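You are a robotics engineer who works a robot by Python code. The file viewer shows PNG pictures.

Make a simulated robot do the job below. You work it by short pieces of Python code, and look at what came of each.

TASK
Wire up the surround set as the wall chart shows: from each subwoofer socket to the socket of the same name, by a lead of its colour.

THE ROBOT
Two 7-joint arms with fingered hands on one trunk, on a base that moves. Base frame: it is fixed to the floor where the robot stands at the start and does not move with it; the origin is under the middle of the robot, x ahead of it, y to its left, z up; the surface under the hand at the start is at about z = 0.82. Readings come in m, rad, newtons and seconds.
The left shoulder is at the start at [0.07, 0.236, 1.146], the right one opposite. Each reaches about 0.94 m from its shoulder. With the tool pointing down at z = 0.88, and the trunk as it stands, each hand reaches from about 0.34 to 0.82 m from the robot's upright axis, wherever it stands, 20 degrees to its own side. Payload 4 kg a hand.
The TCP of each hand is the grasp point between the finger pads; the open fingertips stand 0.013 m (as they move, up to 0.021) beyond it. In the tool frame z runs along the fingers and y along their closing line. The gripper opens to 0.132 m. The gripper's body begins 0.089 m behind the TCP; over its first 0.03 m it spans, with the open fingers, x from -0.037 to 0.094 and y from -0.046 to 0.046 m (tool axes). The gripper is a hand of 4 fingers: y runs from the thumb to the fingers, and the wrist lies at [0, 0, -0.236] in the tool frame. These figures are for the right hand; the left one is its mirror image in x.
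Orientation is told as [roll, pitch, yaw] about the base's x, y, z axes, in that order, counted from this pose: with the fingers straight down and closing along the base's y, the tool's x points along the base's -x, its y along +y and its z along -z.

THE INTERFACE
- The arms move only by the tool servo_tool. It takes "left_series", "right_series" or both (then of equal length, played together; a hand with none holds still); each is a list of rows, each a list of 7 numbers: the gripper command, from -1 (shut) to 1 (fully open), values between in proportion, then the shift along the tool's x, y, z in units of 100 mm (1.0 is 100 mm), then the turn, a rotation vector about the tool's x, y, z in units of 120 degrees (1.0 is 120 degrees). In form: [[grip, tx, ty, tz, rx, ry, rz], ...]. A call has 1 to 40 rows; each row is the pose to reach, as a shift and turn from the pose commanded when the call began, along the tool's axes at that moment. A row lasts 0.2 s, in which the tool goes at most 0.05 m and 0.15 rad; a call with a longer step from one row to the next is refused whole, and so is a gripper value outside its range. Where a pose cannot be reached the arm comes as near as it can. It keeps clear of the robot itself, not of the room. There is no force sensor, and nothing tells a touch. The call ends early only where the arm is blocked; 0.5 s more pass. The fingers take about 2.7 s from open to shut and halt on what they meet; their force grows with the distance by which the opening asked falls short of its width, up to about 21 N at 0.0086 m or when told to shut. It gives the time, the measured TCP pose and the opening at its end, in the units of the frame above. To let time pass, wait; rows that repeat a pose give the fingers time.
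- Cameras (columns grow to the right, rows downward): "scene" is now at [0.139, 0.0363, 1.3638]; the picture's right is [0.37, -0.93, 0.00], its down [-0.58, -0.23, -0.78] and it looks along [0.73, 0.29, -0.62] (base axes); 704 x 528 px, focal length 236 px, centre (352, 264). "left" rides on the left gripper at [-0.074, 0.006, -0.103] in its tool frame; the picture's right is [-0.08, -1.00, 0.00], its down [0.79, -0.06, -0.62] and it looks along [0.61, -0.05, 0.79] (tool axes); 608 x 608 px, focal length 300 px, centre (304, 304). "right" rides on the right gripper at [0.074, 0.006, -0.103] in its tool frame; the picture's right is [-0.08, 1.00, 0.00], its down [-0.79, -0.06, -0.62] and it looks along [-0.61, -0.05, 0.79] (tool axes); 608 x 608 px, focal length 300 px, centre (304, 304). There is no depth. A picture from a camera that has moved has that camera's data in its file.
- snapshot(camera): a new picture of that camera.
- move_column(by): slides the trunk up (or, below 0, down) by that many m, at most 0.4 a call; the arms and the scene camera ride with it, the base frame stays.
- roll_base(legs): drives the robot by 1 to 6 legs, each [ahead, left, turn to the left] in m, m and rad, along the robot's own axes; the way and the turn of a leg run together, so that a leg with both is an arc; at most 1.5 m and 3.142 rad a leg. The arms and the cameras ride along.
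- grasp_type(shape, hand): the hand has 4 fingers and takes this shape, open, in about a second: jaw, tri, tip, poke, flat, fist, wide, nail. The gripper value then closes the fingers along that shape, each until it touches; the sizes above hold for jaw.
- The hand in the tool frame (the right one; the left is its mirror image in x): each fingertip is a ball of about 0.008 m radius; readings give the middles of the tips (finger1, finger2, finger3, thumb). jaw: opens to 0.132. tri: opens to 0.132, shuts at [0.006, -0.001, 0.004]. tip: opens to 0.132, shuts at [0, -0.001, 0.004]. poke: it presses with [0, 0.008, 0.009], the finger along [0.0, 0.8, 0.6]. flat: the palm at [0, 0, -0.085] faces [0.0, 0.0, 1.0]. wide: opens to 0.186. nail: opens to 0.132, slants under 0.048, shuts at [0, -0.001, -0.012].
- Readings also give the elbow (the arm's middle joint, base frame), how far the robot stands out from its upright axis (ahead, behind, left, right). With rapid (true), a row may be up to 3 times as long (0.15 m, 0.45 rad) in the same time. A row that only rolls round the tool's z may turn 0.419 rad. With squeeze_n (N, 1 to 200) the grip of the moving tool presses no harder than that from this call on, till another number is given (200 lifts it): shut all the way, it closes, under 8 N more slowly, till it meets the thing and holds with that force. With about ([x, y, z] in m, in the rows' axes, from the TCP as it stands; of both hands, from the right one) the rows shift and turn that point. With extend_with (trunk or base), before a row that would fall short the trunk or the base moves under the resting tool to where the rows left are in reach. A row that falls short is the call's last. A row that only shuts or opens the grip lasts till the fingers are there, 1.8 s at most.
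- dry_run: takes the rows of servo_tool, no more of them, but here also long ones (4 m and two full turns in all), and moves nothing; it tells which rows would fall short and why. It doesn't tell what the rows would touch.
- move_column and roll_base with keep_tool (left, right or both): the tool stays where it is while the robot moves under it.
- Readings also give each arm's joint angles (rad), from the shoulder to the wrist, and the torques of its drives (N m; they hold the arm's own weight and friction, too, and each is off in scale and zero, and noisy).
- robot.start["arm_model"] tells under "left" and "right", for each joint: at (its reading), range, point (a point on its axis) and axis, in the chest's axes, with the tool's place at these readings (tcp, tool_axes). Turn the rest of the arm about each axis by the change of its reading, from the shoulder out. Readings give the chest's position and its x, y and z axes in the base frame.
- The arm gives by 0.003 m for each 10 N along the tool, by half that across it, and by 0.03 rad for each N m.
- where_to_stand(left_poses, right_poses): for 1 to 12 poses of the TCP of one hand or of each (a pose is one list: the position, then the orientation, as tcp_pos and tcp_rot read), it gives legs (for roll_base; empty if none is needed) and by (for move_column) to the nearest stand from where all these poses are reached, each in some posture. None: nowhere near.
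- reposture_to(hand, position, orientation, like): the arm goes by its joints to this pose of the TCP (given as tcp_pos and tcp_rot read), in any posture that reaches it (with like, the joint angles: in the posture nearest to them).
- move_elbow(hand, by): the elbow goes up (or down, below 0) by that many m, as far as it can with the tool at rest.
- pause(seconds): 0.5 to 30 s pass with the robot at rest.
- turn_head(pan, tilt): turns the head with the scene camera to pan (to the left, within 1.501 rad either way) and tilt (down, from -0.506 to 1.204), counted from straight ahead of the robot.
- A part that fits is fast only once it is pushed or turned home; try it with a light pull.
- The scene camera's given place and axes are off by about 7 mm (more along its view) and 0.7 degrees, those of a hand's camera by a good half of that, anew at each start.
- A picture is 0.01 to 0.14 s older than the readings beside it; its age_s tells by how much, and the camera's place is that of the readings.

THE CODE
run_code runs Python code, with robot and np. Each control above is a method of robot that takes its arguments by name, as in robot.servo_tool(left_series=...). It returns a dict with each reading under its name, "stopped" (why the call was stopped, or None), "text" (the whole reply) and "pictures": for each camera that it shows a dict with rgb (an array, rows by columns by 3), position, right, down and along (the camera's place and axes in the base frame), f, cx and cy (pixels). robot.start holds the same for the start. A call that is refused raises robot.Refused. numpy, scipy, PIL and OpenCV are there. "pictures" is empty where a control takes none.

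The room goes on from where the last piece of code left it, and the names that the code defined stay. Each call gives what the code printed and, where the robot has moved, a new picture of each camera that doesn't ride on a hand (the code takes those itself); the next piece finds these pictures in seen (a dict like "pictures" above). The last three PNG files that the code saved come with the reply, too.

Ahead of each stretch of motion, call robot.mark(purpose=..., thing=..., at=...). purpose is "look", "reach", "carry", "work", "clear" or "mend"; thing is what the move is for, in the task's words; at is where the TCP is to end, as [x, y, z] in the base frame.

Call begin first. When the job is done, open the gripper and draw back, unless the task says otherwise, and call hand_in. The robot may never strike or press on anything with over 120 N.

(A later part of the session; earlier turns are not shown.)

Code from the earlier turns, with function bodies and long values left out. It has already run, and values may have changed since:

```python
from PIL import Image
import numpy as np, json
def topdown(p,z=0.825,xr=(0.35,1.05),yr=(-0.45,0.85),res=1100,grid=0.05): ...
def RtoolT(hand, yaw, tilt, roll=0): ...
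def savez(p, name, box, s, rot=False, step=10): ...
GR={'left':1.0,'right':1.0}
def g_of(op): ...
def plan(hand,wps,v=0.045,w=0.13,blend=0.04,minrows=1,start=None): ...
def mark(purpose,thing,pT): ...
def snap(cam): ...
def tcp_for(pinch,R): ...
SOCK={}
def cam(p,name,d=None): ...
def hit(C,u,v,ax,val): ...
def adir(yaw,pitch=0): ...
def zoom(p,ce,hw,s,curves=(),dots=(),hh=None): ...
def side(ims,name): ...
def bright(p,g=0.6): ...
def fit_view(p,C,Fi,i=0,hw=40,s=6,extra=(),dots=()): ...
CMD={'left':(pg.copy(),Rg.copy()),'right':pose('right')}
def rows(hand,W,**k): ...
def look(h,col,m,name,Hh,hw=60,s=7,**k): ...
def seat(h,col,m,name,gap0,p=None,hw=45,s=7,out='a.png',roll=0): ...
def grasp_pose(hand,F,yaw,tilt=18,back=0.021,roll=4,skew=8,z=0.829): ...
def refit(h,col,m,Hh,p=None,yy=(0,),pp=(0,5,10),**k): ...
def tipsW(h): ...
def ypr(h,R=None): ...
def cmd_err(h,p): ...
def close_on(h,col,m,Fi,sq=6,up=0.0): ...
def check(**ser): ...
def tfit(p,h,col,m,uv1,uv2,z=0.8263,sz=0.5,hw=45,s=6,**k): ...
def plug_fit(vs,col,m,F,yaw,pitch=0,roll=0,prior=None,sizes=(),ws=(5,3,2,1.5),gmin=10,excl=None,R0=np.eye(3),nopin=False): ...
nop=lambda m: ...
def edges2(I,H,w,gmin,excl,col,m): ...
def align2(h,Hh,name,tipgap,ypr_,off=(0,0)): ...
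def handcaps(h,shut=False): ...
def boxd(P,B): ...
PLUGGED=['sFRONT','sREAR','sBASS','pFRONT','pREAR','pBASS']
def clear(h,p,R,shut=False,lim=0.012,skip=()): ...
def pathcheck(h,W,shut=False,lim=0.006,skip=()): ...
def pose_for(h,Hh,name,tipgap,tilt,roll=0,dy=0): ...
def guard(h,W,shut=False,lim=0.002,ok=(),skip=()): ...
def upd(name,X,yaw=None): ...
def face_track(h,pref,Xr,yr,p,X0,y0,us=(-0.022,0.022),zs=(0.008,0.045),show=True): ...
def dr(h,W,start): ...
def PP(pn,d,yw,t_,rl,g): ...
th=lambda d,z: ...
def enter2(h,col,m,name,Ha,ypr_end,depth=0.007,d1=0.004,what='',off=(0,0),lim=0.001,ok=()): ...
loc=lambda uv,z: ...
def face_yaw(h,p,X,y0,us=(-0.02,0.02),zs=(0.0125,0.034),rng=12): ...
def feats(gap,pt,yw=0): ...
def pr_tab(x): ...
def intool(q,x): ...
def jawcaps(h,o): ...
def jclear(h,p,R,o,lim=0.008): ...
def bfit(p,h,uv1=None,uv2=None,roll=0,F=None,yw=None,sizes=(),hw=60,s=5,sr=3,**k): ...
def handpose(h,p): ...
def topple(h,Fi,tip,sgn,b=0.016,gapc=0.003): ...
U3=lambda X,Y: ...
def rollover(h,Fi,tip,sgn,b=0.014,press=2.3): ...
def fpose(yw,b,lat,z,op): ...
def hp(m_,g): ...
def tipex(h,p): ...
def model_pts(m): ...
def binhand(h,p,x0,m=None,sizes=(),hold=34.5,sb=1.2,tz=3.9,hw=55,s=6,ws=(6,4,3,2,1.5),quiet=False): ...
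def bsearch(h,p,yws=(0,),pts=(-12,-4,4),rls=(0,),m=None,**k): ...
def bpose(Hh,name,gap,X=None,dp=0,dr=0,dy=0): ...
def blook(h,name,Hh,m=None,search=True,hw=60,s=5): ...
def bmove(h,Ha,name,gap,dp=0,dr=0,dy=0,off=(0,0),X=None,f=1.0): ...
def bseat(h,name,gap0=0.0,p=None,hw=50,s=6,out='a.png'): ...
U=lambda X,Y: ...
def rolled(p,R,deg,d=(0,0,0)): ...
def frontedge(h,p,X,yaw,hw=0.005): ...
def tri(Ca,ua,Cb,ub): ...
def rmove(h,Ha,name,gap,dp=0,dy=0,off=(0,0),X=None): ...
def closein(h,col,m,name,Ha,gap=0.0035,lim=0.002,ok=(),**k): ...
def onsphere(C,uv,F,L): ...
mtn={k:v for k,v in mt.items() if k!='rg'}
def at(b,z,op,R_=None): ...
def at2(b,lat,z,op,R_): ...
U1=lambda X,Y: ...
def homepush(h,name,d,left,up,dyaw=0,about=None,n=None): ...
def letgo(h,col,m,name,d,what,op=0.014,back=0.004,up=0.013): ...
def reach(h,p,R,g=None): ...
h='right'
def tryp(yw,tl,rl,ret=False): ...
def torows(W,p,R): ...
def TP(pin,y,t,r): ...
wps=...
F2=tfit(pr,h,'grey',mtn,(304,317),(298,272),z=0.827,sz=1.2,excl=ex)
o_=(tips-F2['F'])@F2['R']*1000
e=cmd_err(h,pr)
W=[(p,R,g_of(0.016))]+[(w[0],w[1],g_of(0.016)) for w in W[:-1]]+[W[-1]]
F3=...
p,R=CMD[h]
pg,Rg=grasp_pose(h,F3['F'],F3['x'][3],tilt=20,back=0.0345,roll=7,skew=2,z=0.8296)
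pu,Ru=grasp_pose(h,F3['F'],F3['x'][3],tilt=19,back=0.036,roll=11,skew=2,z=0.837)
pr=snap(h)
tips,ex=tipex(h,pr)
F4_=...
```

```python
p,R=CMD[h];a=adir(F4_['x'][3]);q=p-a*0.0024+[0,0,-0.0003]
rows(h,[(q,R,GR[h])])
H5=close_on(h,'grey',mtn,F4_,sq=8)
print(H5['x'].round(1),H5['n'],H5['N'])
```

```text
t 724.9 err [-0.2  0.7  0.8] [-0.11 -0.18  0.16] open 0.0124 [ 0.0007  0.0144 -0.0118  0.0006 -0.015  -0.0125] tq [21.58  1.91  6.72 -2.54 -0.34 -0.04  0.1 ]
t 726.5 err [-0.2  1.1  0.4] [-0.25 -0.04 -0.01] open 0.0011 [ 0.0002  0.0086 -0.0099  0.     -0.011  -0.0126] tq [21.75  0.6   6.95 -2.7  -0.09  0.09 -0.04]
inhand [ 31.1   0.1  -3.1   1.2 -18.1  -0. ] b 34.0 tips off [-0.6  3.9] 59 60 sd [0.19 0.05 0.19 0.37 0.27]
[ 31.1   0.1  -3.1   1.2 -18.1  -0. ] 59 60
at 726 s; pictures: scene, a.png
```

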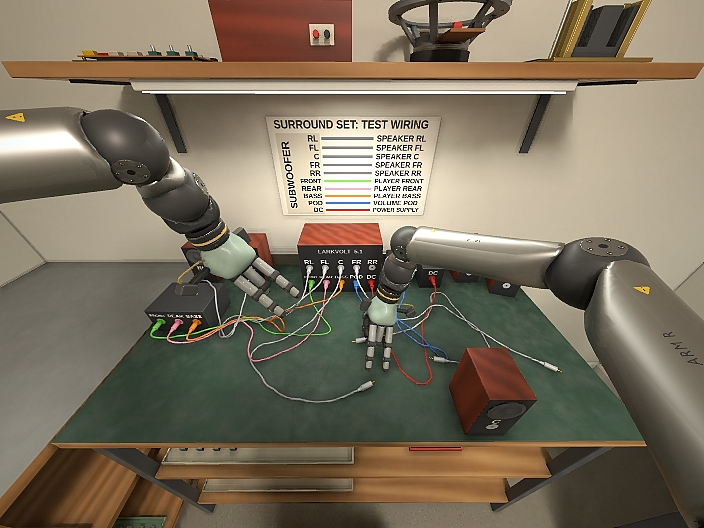

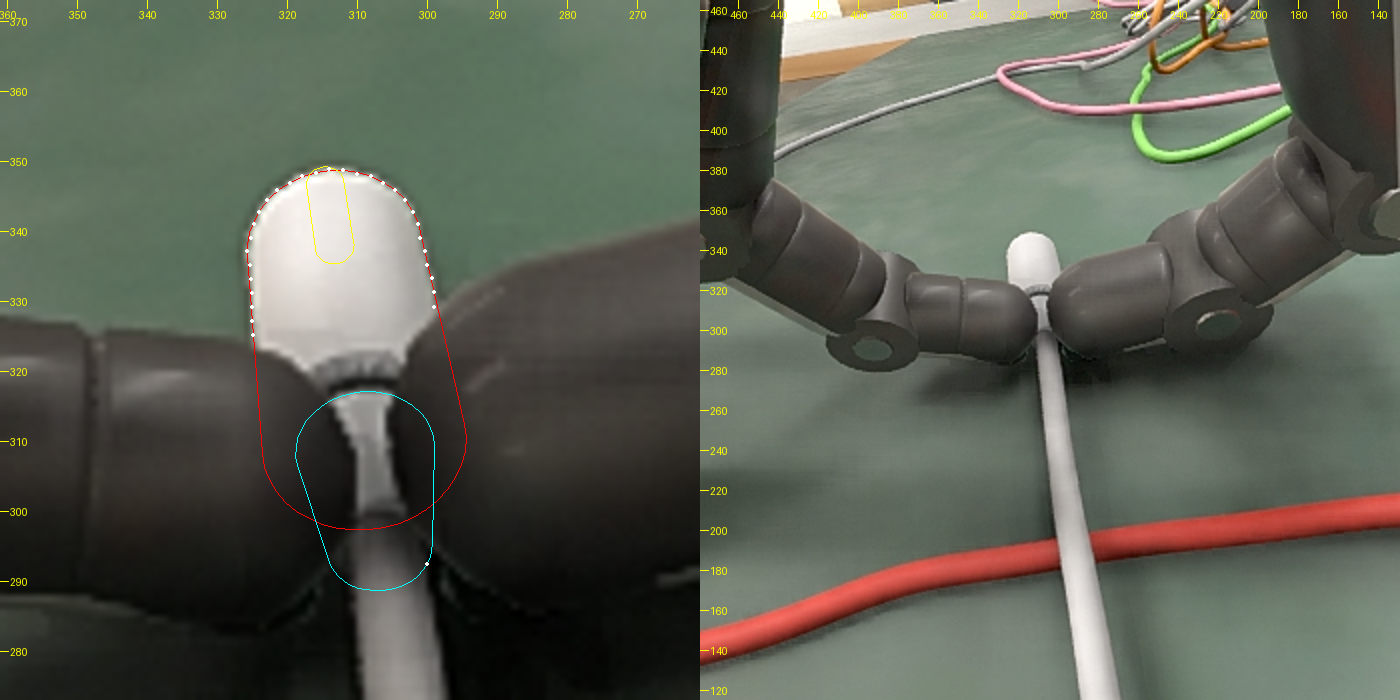

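```python
name='sRR';p,R=CMD[h]
R1=RtoolT(h,0.5,7,12);p1=tcp_for(SOCK[name]+[-0.057,-0.001,0.002],R1)
wps=[(p+[0,0.002,0.03],R,-1),((0.695,0.175,0.915),RtoolT(h,55,13,10)),(p1+[-0.03,0,0.014],R1),(p1,R1)]
W=plan(h,wps,start=CMD[h],v=0.03,w=0.13,blend=0.03);guard(h,W,True,0.003);check(right_series=torows(W,*CMD[h]));print(len(W))
mark('carry','grey lead to subwoofer RR',p1)
rows(h,W,squeeze_n=200)
Ha=look(h,'grey',mtn,name,refit(h,'grey',mtn,H5,pp=(0,6,12,18,24)),ws=(3,2,1.5))
zoom(bright(Ha['pic'],0.8),(304,304),300,2).save('b.png')
```

```text
17
t 730.7 err [ 1.   1.  -0.5] [-0.12 -0.26 -0.1 ] open 0.0001 [ 0.0005  0.0068 -0.0102 -0.0003 -0.0099 -0.0123] tq [25.46  2.25  6.79 -3.82  0.32 -0.08  0.06]
inhand [34.1  0.2 11.1  2.1  6.2 -0. ] b 33.8 tips off [-0.5  3.9] 100 102 sd [0.24 0.05 0.24 0.23 0.48]
inhand [34.1  0.2 11.1  2.1  6.2  0. ] b 33.8 tips off [-0.5  3.9] 100 102 sd [0.24 0.05 0.24 0.23 0.48]
ring [0.852  0.1517 0.9263] share 0.78 | tip->hole by size [12.2 -2.9 -7.8] by plane [11.5 -3.  -7.3] plug yaw/pitch [-0.2 13.7]
at 731 s; pictures: scene, a.png, b.png
```

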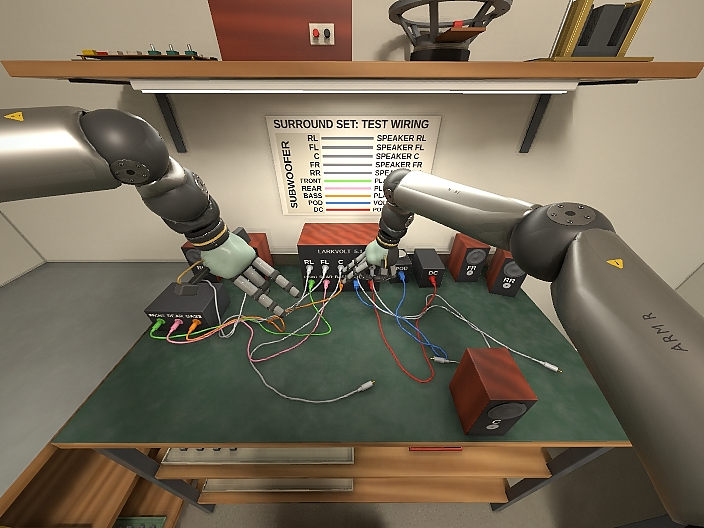

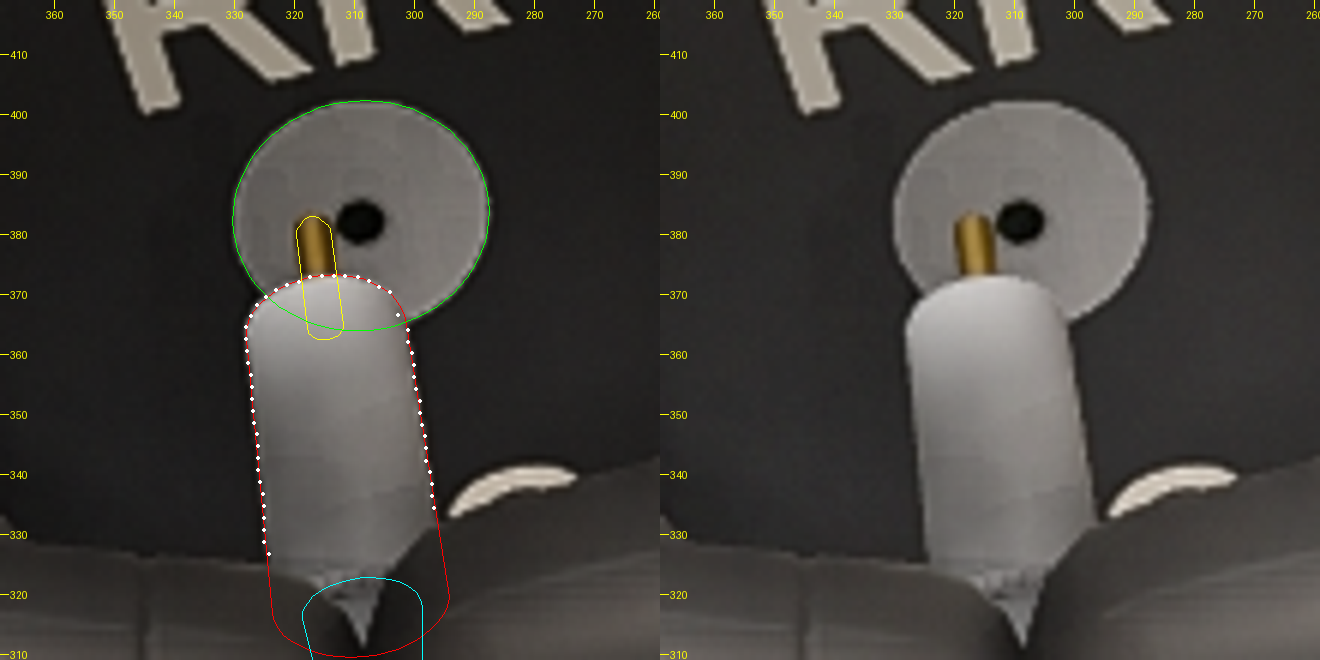

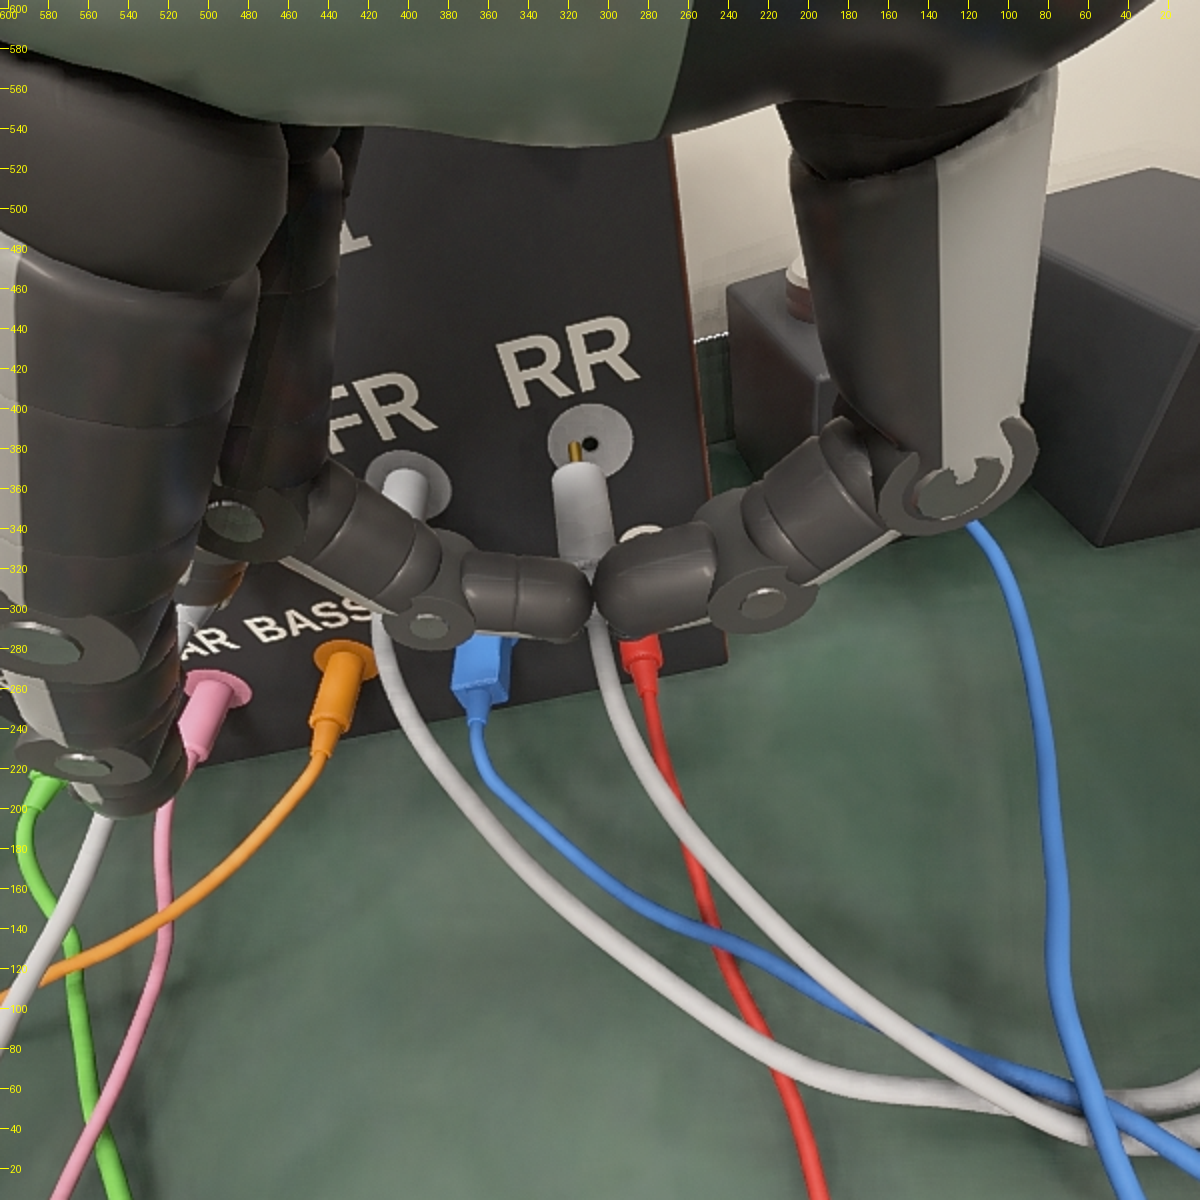

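```python
for dp in (3,5,7):
    p1,R1=rmove(h,Ha,name,0.0035,dp=dp,dy=0.5);print(dp,p1.round(4),ypr(h,R1),clear(h,p1,R1,True,0.010),clear(h,p1+[0.007,0,0],R1,True,0.008),reach(h,p1+[0.008,0,0],R1))
for tl in (3,6):
    R=RtoolT(h,2,tl,12);p=tcp_for(SOCK[name]+[-0.0335,0,0.004],R);print(tl,clear(h,p,R,True,0.008),reach(h,p+[0.008,0,0.003],R))
```

```text
3 [0.8018 0.1526 0.9173] [-1.  -3.9 11.8] ['front-sub 8', 'front-sC 10', 'palm0-sub 10', 'palm1-sub 9'] ['front-sub 1', 'palm0-sub 4', 'palm1-sub 4'] every row is in reach
5 [0.8021 0.1526 0.9157] [-0.6 -1.9 11.9] ['front-sC 10'] ['front-sub 4', 'palm0-sub 6', 'palm1-sub 6'] every row is in reach
7 [0.8025 0.1526 0.9141] [-0.2  0.2 11.9] ['front-sC 10'] ['front-sub 6'] every row is in reach
3 ['front-sub 2', 'front-sC 6', 'palm1-sub 3'] every row is in reach
6 ['front-sub 3', 'front-sC 6', 'palm1-sub 8'] every row is in reach
at 731 s; pictures: scene
```

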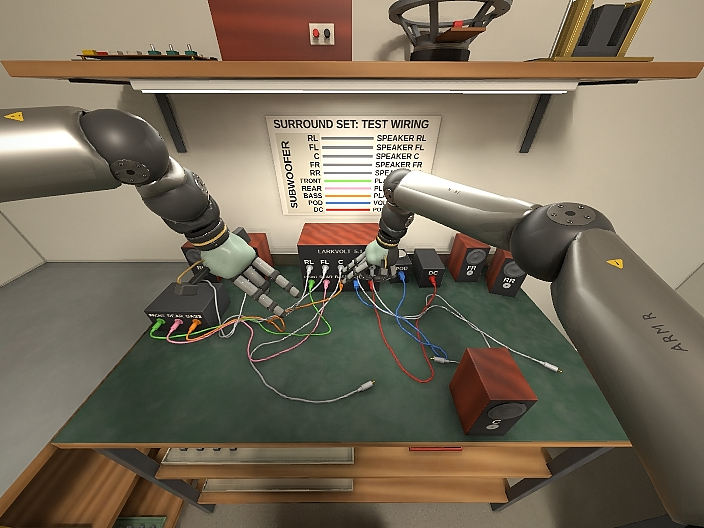

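```python
Hb=closein(h,'grey',mtn,name,Ha,dp=5,dy=1.0,off=(0,-1.0))
```

```text
ypr [-0.1 -1.9 11.8]
t 732.9 err [-0.4  0.8 -0.7] [-0.2  -0.12  0.13] open 0.0001 [ 0.0005  0.0068 -0.0102 -0.0003 -0.0099 -0.0123] tq [26.46  2.27  1.84 -7.42  0.02  0.25  0.1 ]
inhand [34.1  0.  11.2  1.9  6.5 -0. ] b 33.8 tips off [-0.4  3.9] 89 100 sd [0.25 0.05 0.24 0.24 0.47]
inhand [34.1  0.  11.2  1.9  6.5 -0. ] b 33.8 tips off [-0.4  3.9] 90 101 sd [0.25 0.05 0.24 0.24 0.47]
ring [0.8512 0.1527 0.9243] share 0.86 | tip->hole by size [4.5 1.5 0.5] by plane [4.5 1.5 0.5] plug yaw/pitch [0.9 4.9]
at 733 s; pictures: scene, a.png
```

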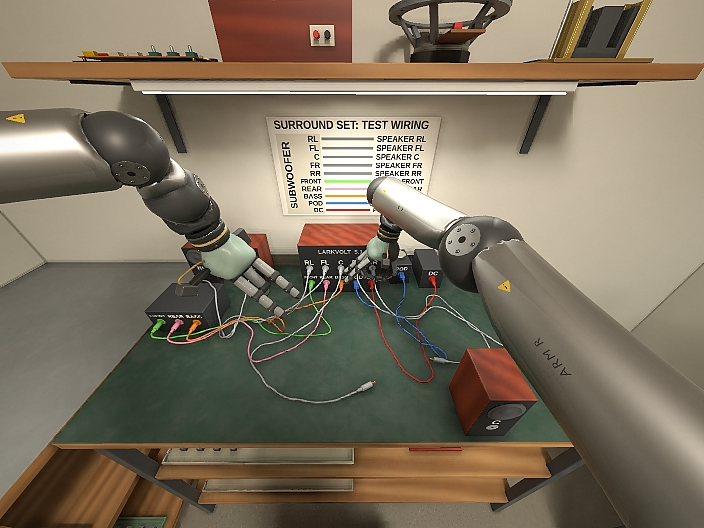

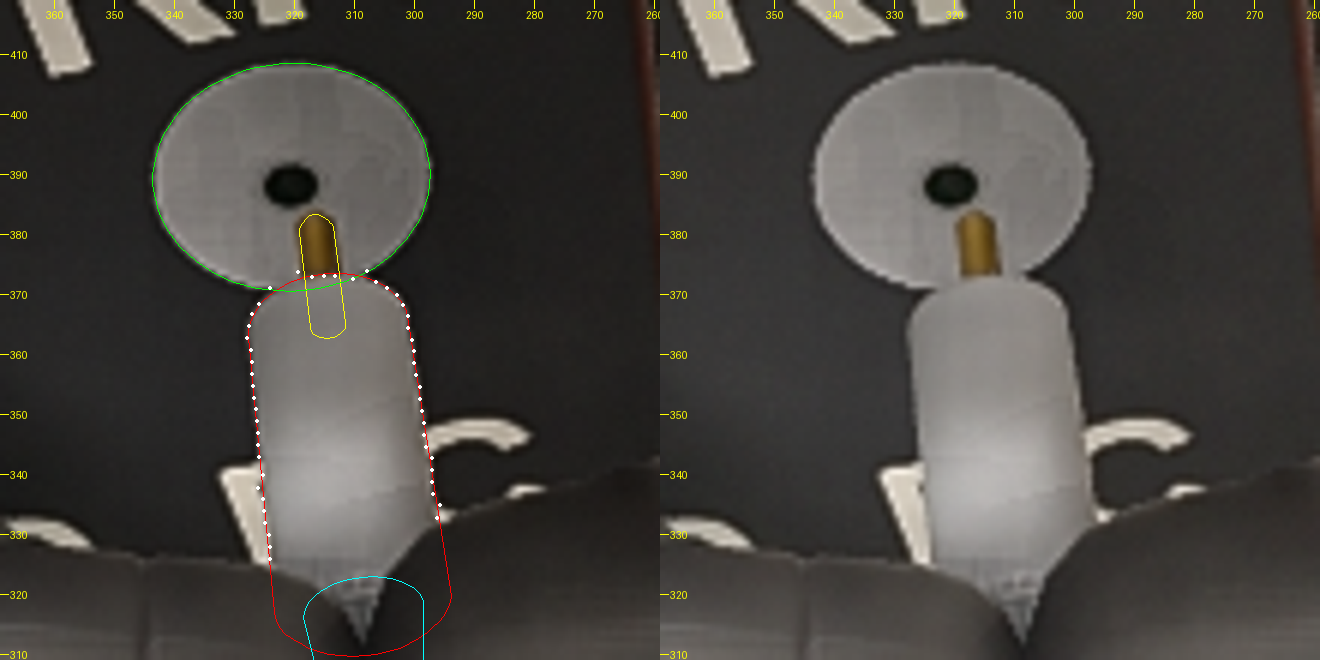

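```python
Hc=enter2(h,'grey',mtn,name,Hb,(2.0,4.5,12),depth=0.007,d1=0.004,what='grey plug into subwoofer RR')
S_=seat(h,'grey',mtn,name,0.005,p=Hc['pic'],out='b.png');print(cmd_err(h,Hc['pic'])*1000)
```

```text
t 734.9 err [-1.7  0.5 -1.4] [-0.34  0.2  -0.08] open 0.0001 [ 0.0005  0.0068 -0.0102 -0.0003 -0.0099 -0.0123] tq [28.1   3.24  4.84 -7.56  1.12 -0.64  0.02]
  force [ 5.5  1.4 -0.1]
inhand [33.8 -2.1  5.2 -1.7 -3.5 -0.1] b 34.1 tips off [-0.5  3.9] 78 84 sd [0.23 0.06 0.23 0.29 0.4 ]
inhand [33.8 -2.1  5.3 -1.7 -3.5 -0.2] b 34.1 tips off [-0.5  3.9] 76 84 sd [0.23 0.06 0.23 0.29 0.4 ]
ring [0.8514 0.1526 0.9272] share 0.76 | tip->hole by size [-4.5 -0.2  0.2] by plane [-4.6 -0.2  0.3] plug yaw/pitch [-0.   0.3]
gap 6.8 mm yaw/pitch [-0.4  0.3] 67 81 ring moved [ 0.1 -0.2  2.2] share 0.75 tips [-40.6  -1.    3.2]
[ 2.6773 -0.9152 -0.7168]
at 735 s; pictures: scene, a.png, b.png
```

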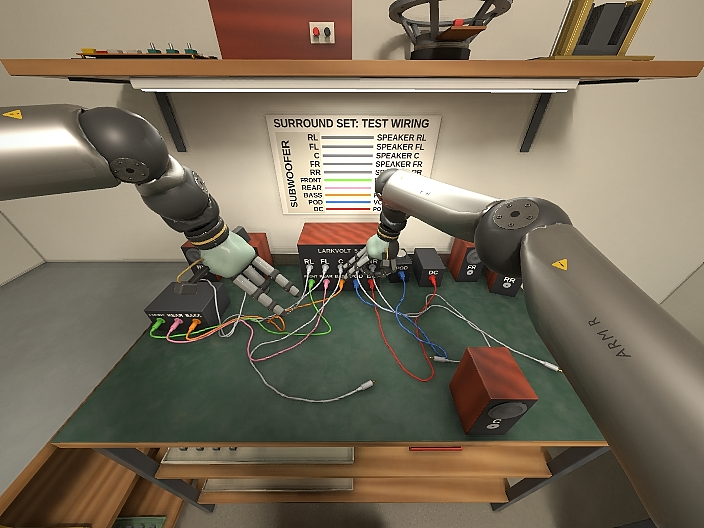

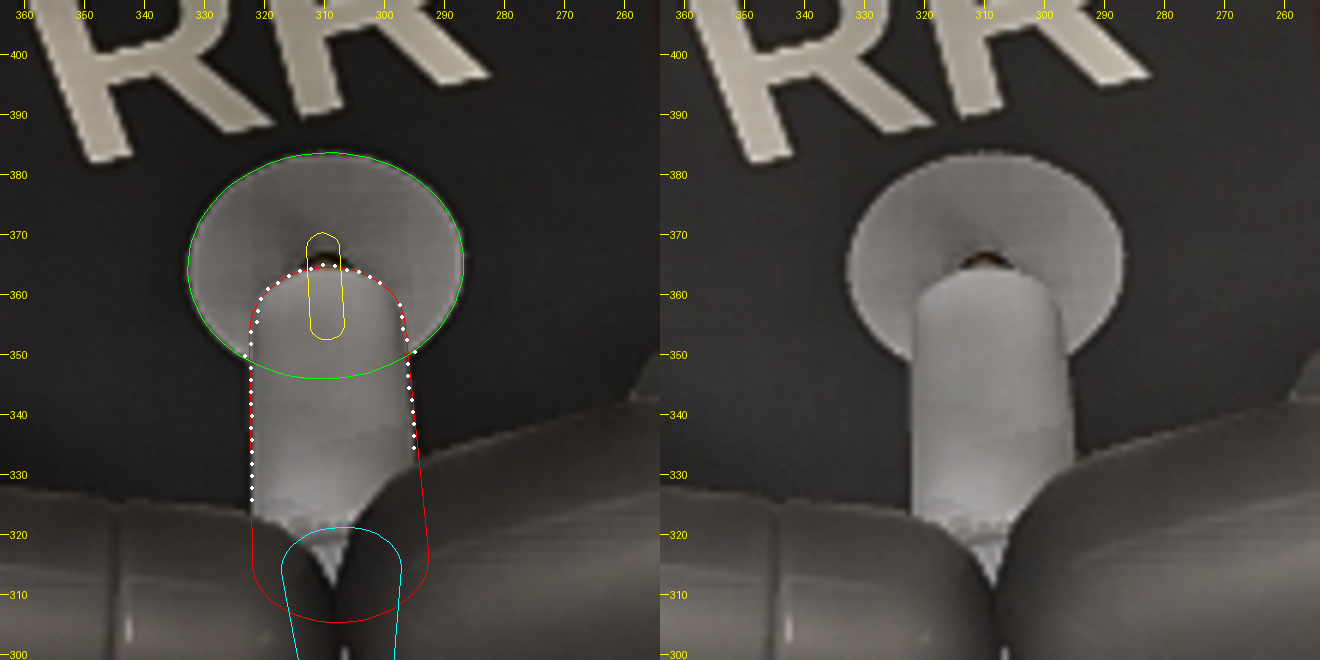

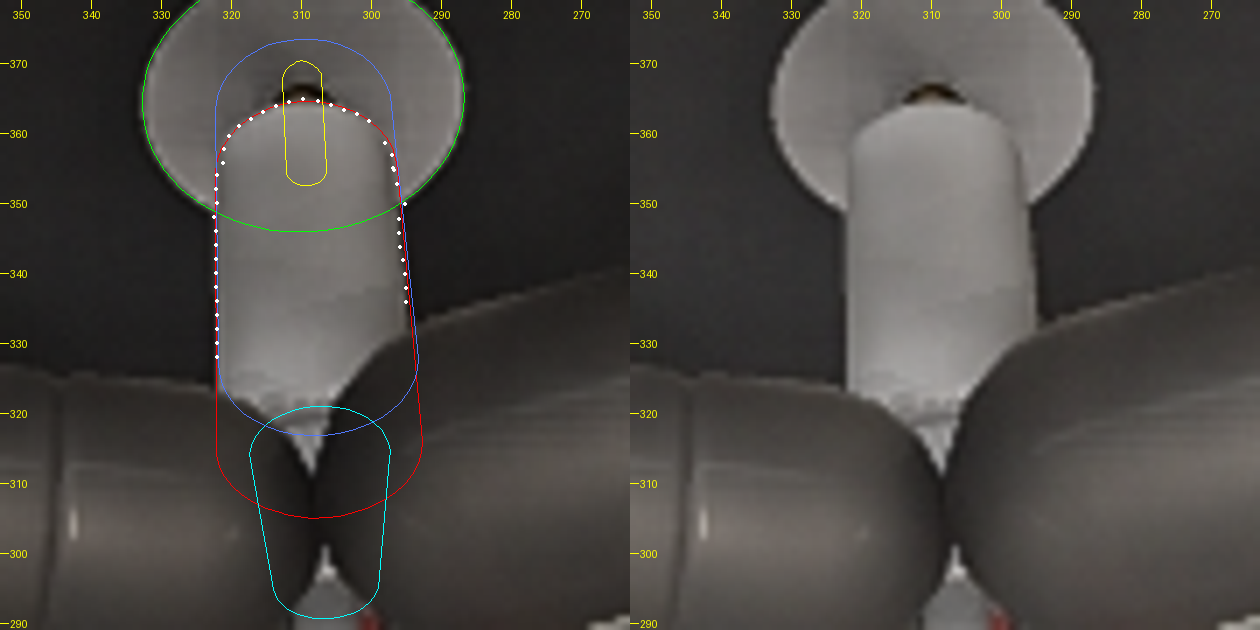

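```python
mark('work','grey plug into subwoofer RR',CMD[h][0]+[0.0125,0,0.001])
homepush(h,name,12.6,-0.9,1.0)
S_=seat(h,'grey',mtn,name,0.001);print(cmd_err(h,S_['pic'])*1000)
```

```text
t 736.8 err [-8.4  1.4 -1.7] [-0.23  0.55 -0.07] open 0.0001 [ 0.0005  0.0068 -0.0102  0.0002 -0.0095 -0.0106] tq [ 31.47   4.76   2.75 -13.11   3.52  -2.89  -0.03]
  force [20.3  1.6  0.9]
gap -0.1 mm yaw/pitch [-0.7 -0. ] 59 65 ring moved [-0.4 -0.3  1. ] share 0.75 tips [-34.   -1.2   3.9]
[ 8.5799 -1.2966  0.3296]
at 737 s; pictures: scene, a.png
```

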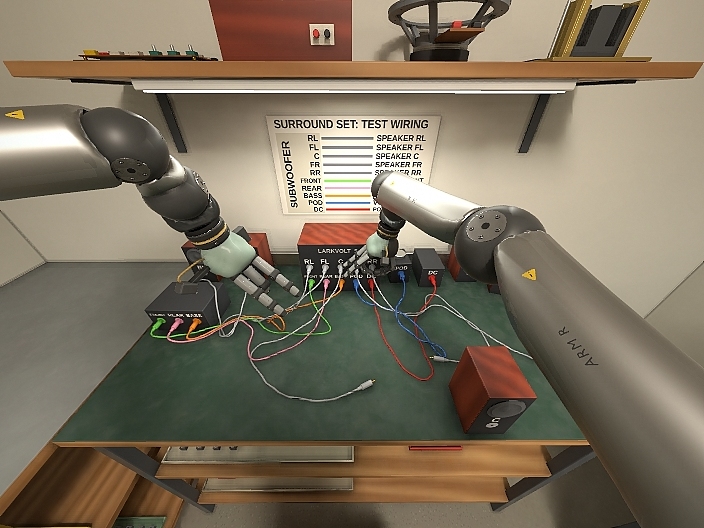

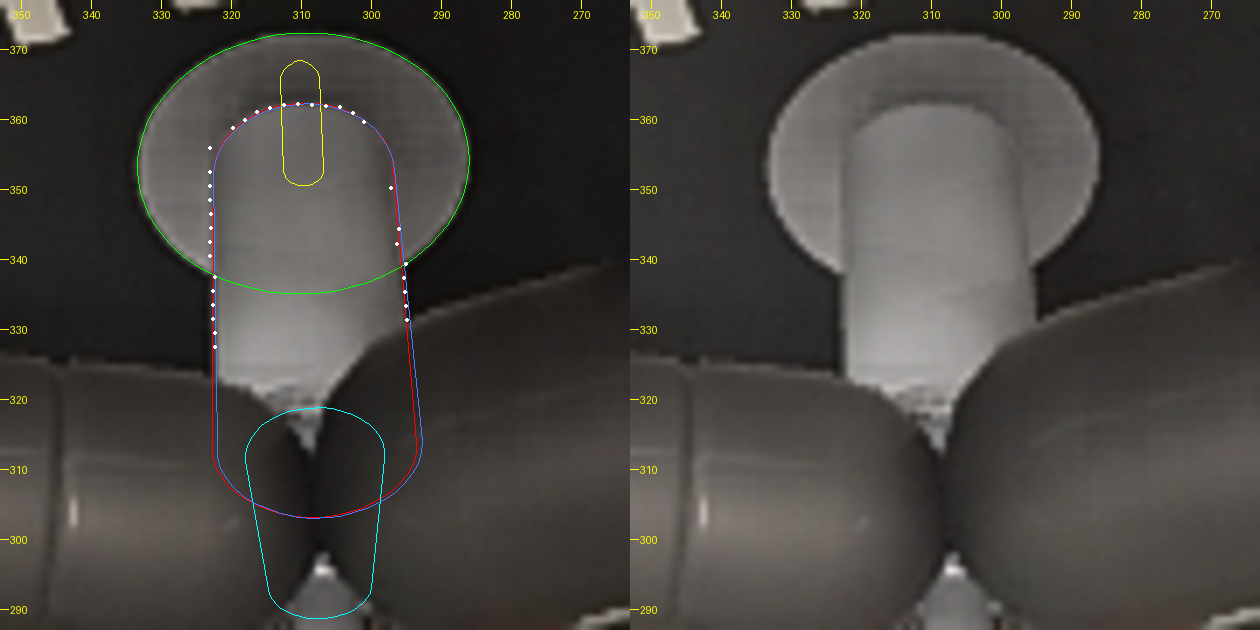

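```python
S2=letgo(h,'grey',mtn,name,(-10.2,0.9,-0.6),'subwoofer RR')
ps=snap('scene');topdown(ps,xr=(0.38,1.03),yr=(-0.42,0.5),res=1400).save('c.png')
```

```text
t 737.6 err [ 2.4  0.2 -0.8] [-0.34 -0.03  0.03] open 0.0001 [ 0.0005  0.0068 -0.0102  0.0002 -0.0095 -0.0106] tq [25.74  2.16  4.03 -5.4  -0.5   0.82  0.04]
  pull [-3.3  0.9 -0.5]
t 739.1 err [-1.  -0.6 -1.1] [-0.23  0.09 -0.07] open 0.015 [-0.0003  0.015  -0.0111  0.0003 -0.0167 -0.0134] tq [25.23  2.09  3.96 -6.56  0.17  0.14 -0.01]
gap 0.2 mm yaw/pitch [0.4 0.4] 92 115 ring moved [ 0.3 -1.6  1.9] share 0.75 tips [-40.3  -1.6  17.6]
at 739 s; pictures: scene, b.png, c.png
```

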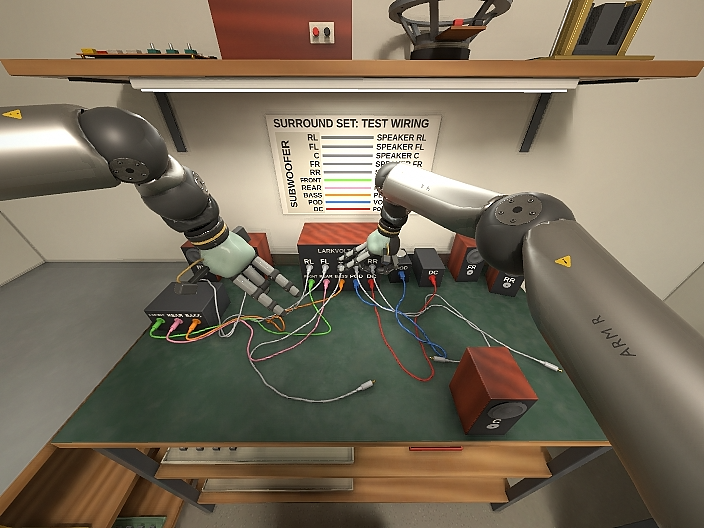

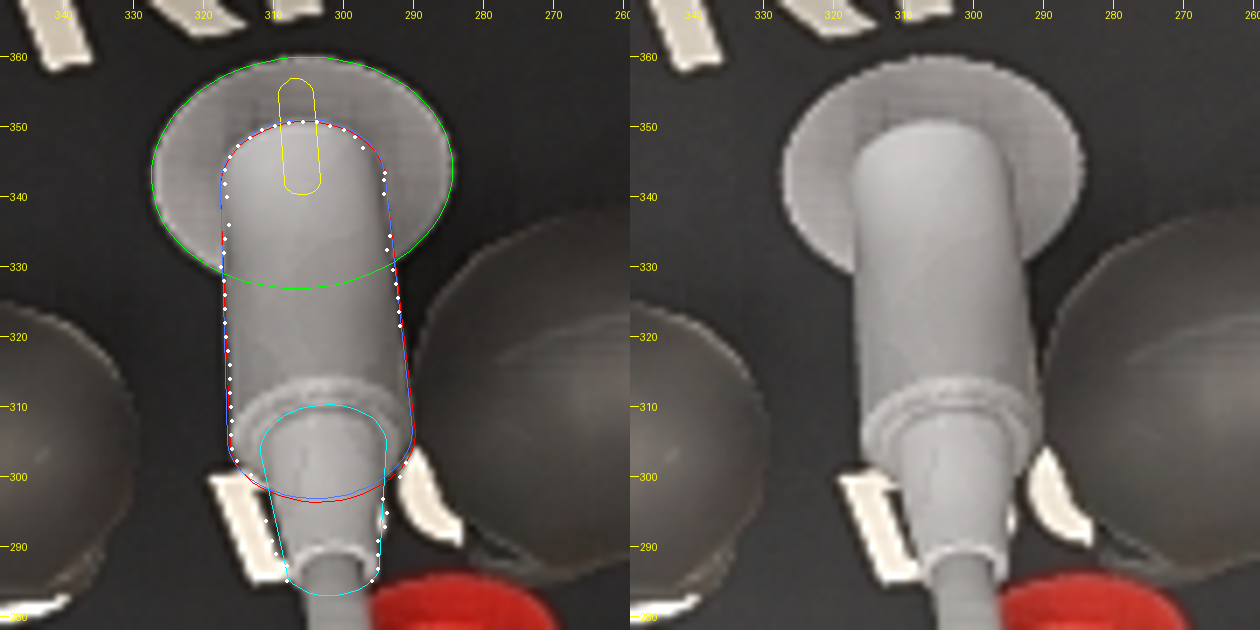

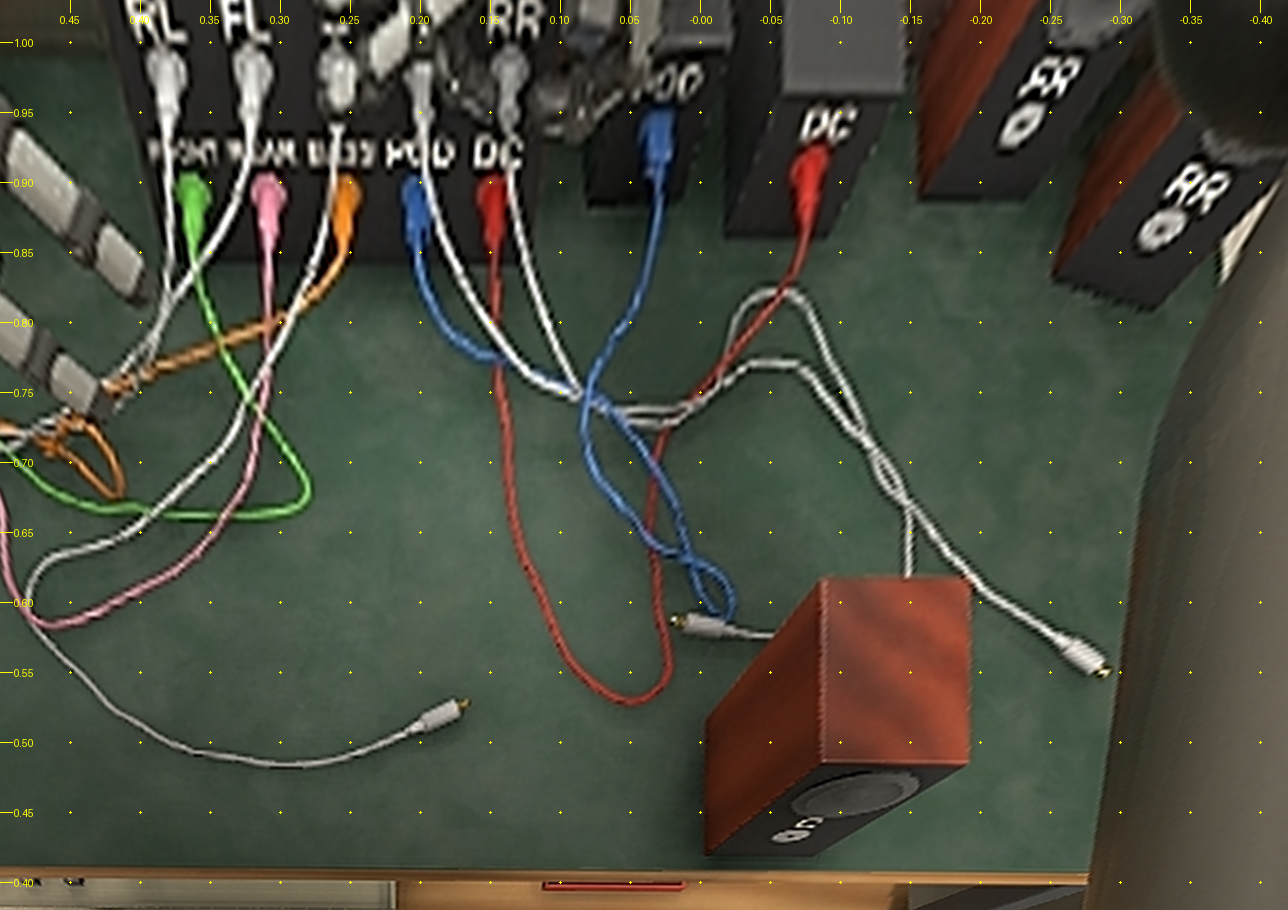

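```python
PLUGGED.append('sRR')
Cs_=cam(ps,'scene')
savez(ps,'a.png',(440,335,550,445),8)
Rc2=RtoolT('right',-1,-20,0)
PK=np.array([0.4775,-0.0470,0.9425]);HM=np.array([0.712,0.165,0.9425])
p,R=CMD[h]
wps=[(p+[-0.04,-0.003,0.035],RtoolT(h,1,5,10),g_of(0.02)),((0.62,0.04,1.02),RtoolT(h,0,-8,3)),(PK+[0.015,0.0,0.075],Rc2)]
W=plan(h,wps,start=CMD[h],v=0.045,w=0.13,blend=0.04);guard(h,W,False,0.004)
W2=plan(h,[(PK,Rc2),(PK+[0.01,0.01,0.03],Rc2),((0.69,0.19,0.97),Rc2),((0.70,0.195,0.9425),Rc2),(HM,Rc2)],start=W[-1][:2],v=0.05,blend=0.01)
print(len(W),len(W2),robot.dry_run(right_series=torows(W+W2,*CMD[h]))['text'][:200])
print(jclear(h,HM,Rc2,0.11,0.03),jclear(h,PK,Rc2,0.11,0.02),jclear(h,W[-1][0],Rc2,0.132,0.03))
```

```text
11 11 right hand would fall short: row 20, 21, 22 (row 20: joint 3 at its end (1 is at the shoulder); short by 0.04 m and 0.0 rad; the last pose is in reach with the trunk moved by 0.15 m; with extend_with 
{} {'front-Cs': np.float64(12.5), 'f2-Cs': np.float64(13.5), 'rear-Cs': np.float64(13.9), 'thumb-Cs': np.float64(16.8)} {}
at 739 s; pictures: scene, a.png
```

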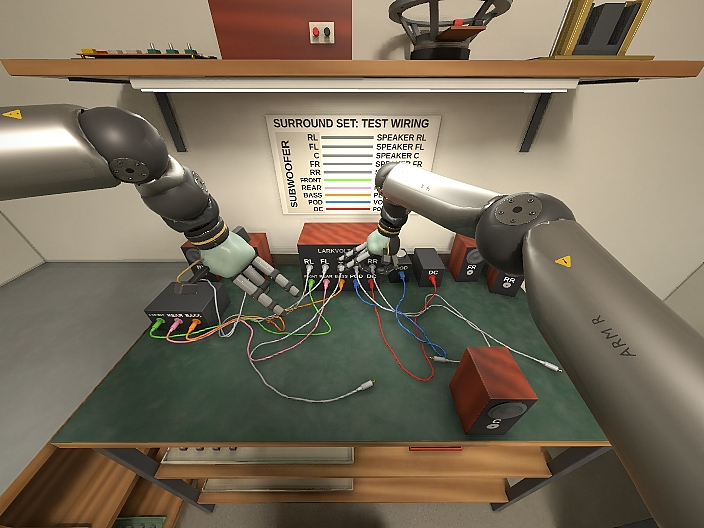

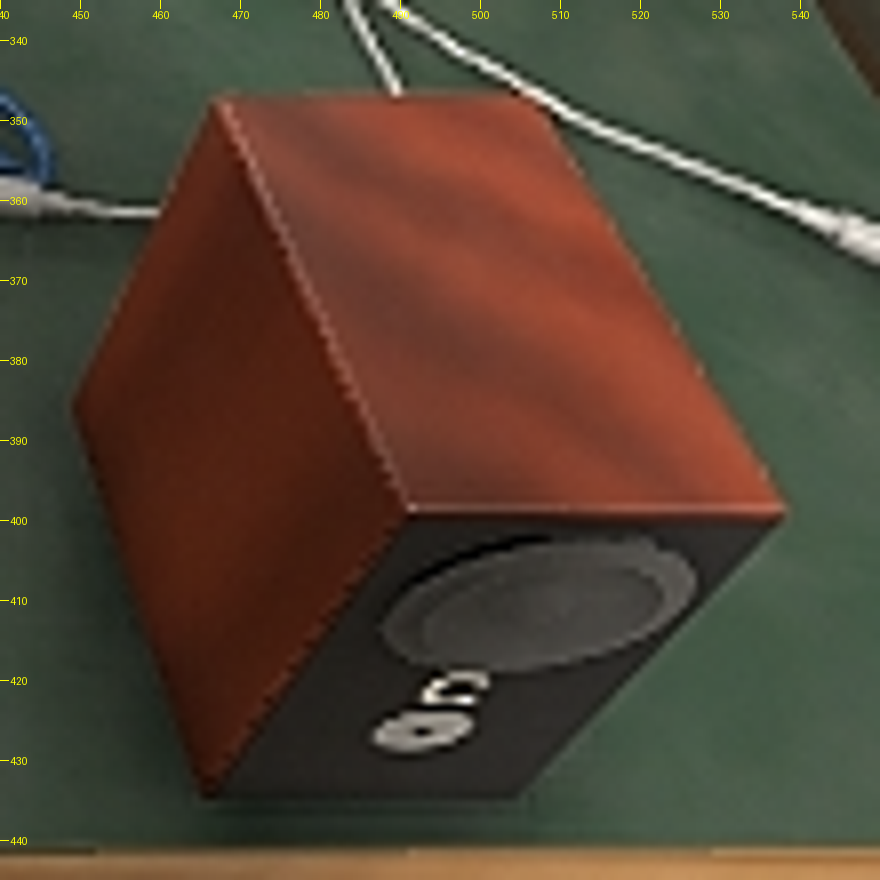

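```python
def tryC(yw,tl,rl,ret=False,t2=9):
    Rc2=RtoolT('right',yw,tl,rl);p,R=CMD['right']
    wps=[(p+[-0.04,-0.003,0.035],RtoolT('right',1,5,10),g_of(0.02)),((0.65,0.06,1.02),RtoolT('right',yw*0.45,0,3)),(PK+[0.015,0.0,0.075],Rc2)]
    W=plan('right',wps,start=CMD['right'],v=0.045,w=0.145,blend=0.04)
    if ret: return W,Rc2
    W2=[(PK,Rc2,0),(np.array((0.69,0.19,0.97)),Rc2,0),(np.array((0.70,0.195,0.9425)),Rc2,0),(HM,Rc2,0)]
    WR=W[2::3]+[W[-1]]+W2;t=robot.dry_run(right_series=torows(WR,*CMD['right']))['text'].split('\n')[0][:150]
    Rl=RtoolT('left',-2,t2,-6);pl_=tcp_for((HM[0]-0.05-0.0335,HM[1],0.869),Rl)
    WL=[(*CMD['left'],0)]*len(WR)+[(pl_+[-0.05,0.05,0.02],Rl,0),(pl_,Rl,0),(pl_+[0.008,0,0],Rl,0)];WR=WR+[WR[-1]]*3
    t2_=robot.dry_run(right_series=torows(WR,*CMD['right']),left_series=torows(WL,*CMD['left']))['text'].split('\n')[0][:200]
    print((yw,tl,rl,t2),len(WR),t,'|',t2_)
for a_ in [(0,-12,0),(0,-14,8),(180,0,0),(180,8,0),(180,14,0),(180,14,-8)]: tryC(*a_)
```

```text
(0, -12, 0, 9) 11 every row is in reach | left hand would fall short: row 11 (row 11: the arm would meet the other arm; short by 0.004 m and 0.0 rad; another posture of the arm reaches the last pose; with extend_with the robot looks for a pla
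(0, -14, 8, 9) 11 every row is in reach | every row is in reach
(180, 0, 0, 9) 16 every row is in reach | every row is in reach
(180, 8, 0, 9) 16 every row is in reach | every row is in reach
(180, 14, 0, 9) 16 right hand would fall short: row 13 (row 13: joint 3 at its end (1 is at the shoulder); short by 0.012 m and 0.0 rad; the last pose is in reach with t | right hand would fall short: row 13, 14, 15, 16 (row 13: joint 3 at its end (1 is at the shoulder); short by 0.012 m and 0.0 rad; the last pose is in reach with the trunk moved by 0.05 m; with extend_
(180, 14, -8, 9) 16 every row is in reach | every row is in reach
at 739 s; pictures: scene
```

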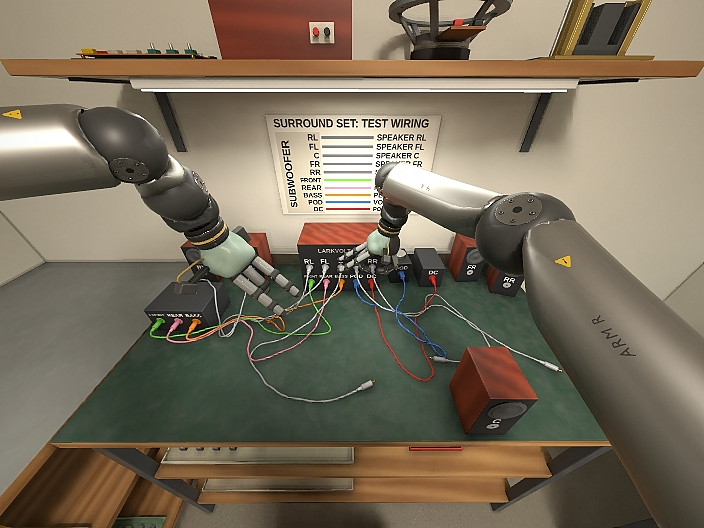

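```python
for t2 in (4,0,-4): tryC(179,9,0,t2=t2)
tryC(0,-14,8,t2=4)
for uv,z in [((467.3,347.3),0.968),((505,347),0.968),((538.5,399),0.968),((491.3,398.5),0.968),((466,434.8),0.82),((504.5,434.5),0.82),((449,386),0.82)]: print(hit(Cs_,*uv,2,z).round(4))
print(hit(Cs_,492.8,426.3,2,0.865))
```

```text
(179, 9, 0, 4) 16 every row is in reach | every row is in reach
(179, 9, 0, 0) 16 every row is in reach | left hand would fall short: row 16 (row 16: the arm would meet the other arm; short by 0.006 m and 0.0 rad; another posture of the arm reaches the last pose; with extend_with the robot looks for a pla
(179, 9, 0, -4) 16 every row is in reach | left hand would fall short: row 15 (row 15: the arm would meet the other arm; short by 0.038 m and 0.0 rad; another posture of the arm reaches the last pose; with extend_with the robot looks for a pla
(0, -14, 8, 4) 11 every row is in reach | left hand would fall short: row 11 (row 11: the arm would meet the other arm; short by 0.008 m and 0.0 rad; another posture of the arm reaches the last pose; with extend_with the robot looks for a pla
[ 0.5255 -0.0089  0.968 ]
[ 0.5261 -0.0836  0.968 ]
[ 0.428  -0.0864  0.968 ]
[ 0.4289 -0.0095  0.968 ]
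[ 0.428  -0.0095  0.82  ]
[ 0.4284 -0.0867  0.82  ]
[ 0.5253 -0.0083  0.82  ]
[ 0.4264 -0.0467  0.865 ]
at 739 s; pictures: scene
```

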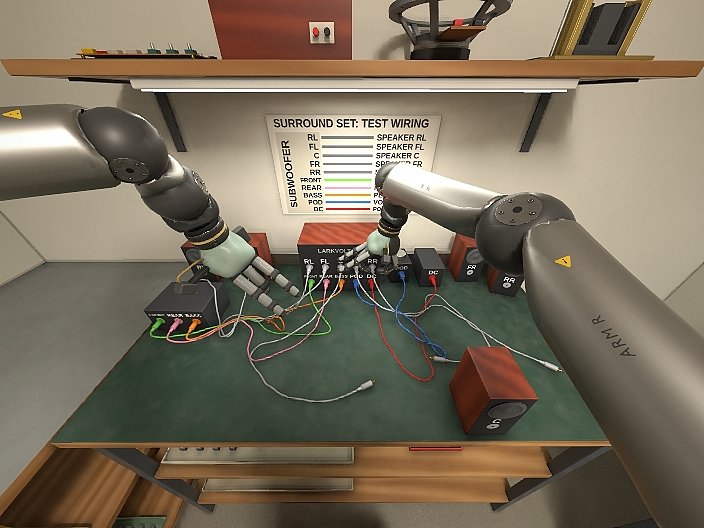

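```python
PK=np.array([0.480,-0.0475,0.9425])
W,Rc2=tryC(180.6,9,0,True);print(len(W));guard(h,W,False,0.004);check(right_series=torows(W,*CMD[h]))
mark('reach','speaker C',PK);rows(h,W)
ST=robot.grasp_type(shape='jaw',hand='right');GR[h]=1.0
print(ST['right_fingertips'],ST['right_opening'])
pr=snap(h);Image.fromarray(bright(pr,0.8)['rgb']).rotate(180).resize((1216,1216),Image.BICUBIC).save('a.png')
```

```text
25
t 745.2 err [-0.6  0.9 -0.7] [0.17 0.05 0.08] open 0.0193 [ 0.0004  0.0186 -0.0106  0.0002 -0.0187 -0.0134] tq [12.88 -5.28  6.44 -6.33 -0.32  0.06  0.09]
[[0.0229, 0.0732, 0.0064], [-0.0007, 0.0728, 0.0061], [-0.0232, 0.0752, 0.0052], [0.0008, -0.0725, 0.0047]] 0.1312
at 746 s; pictures: scene, a.png
```

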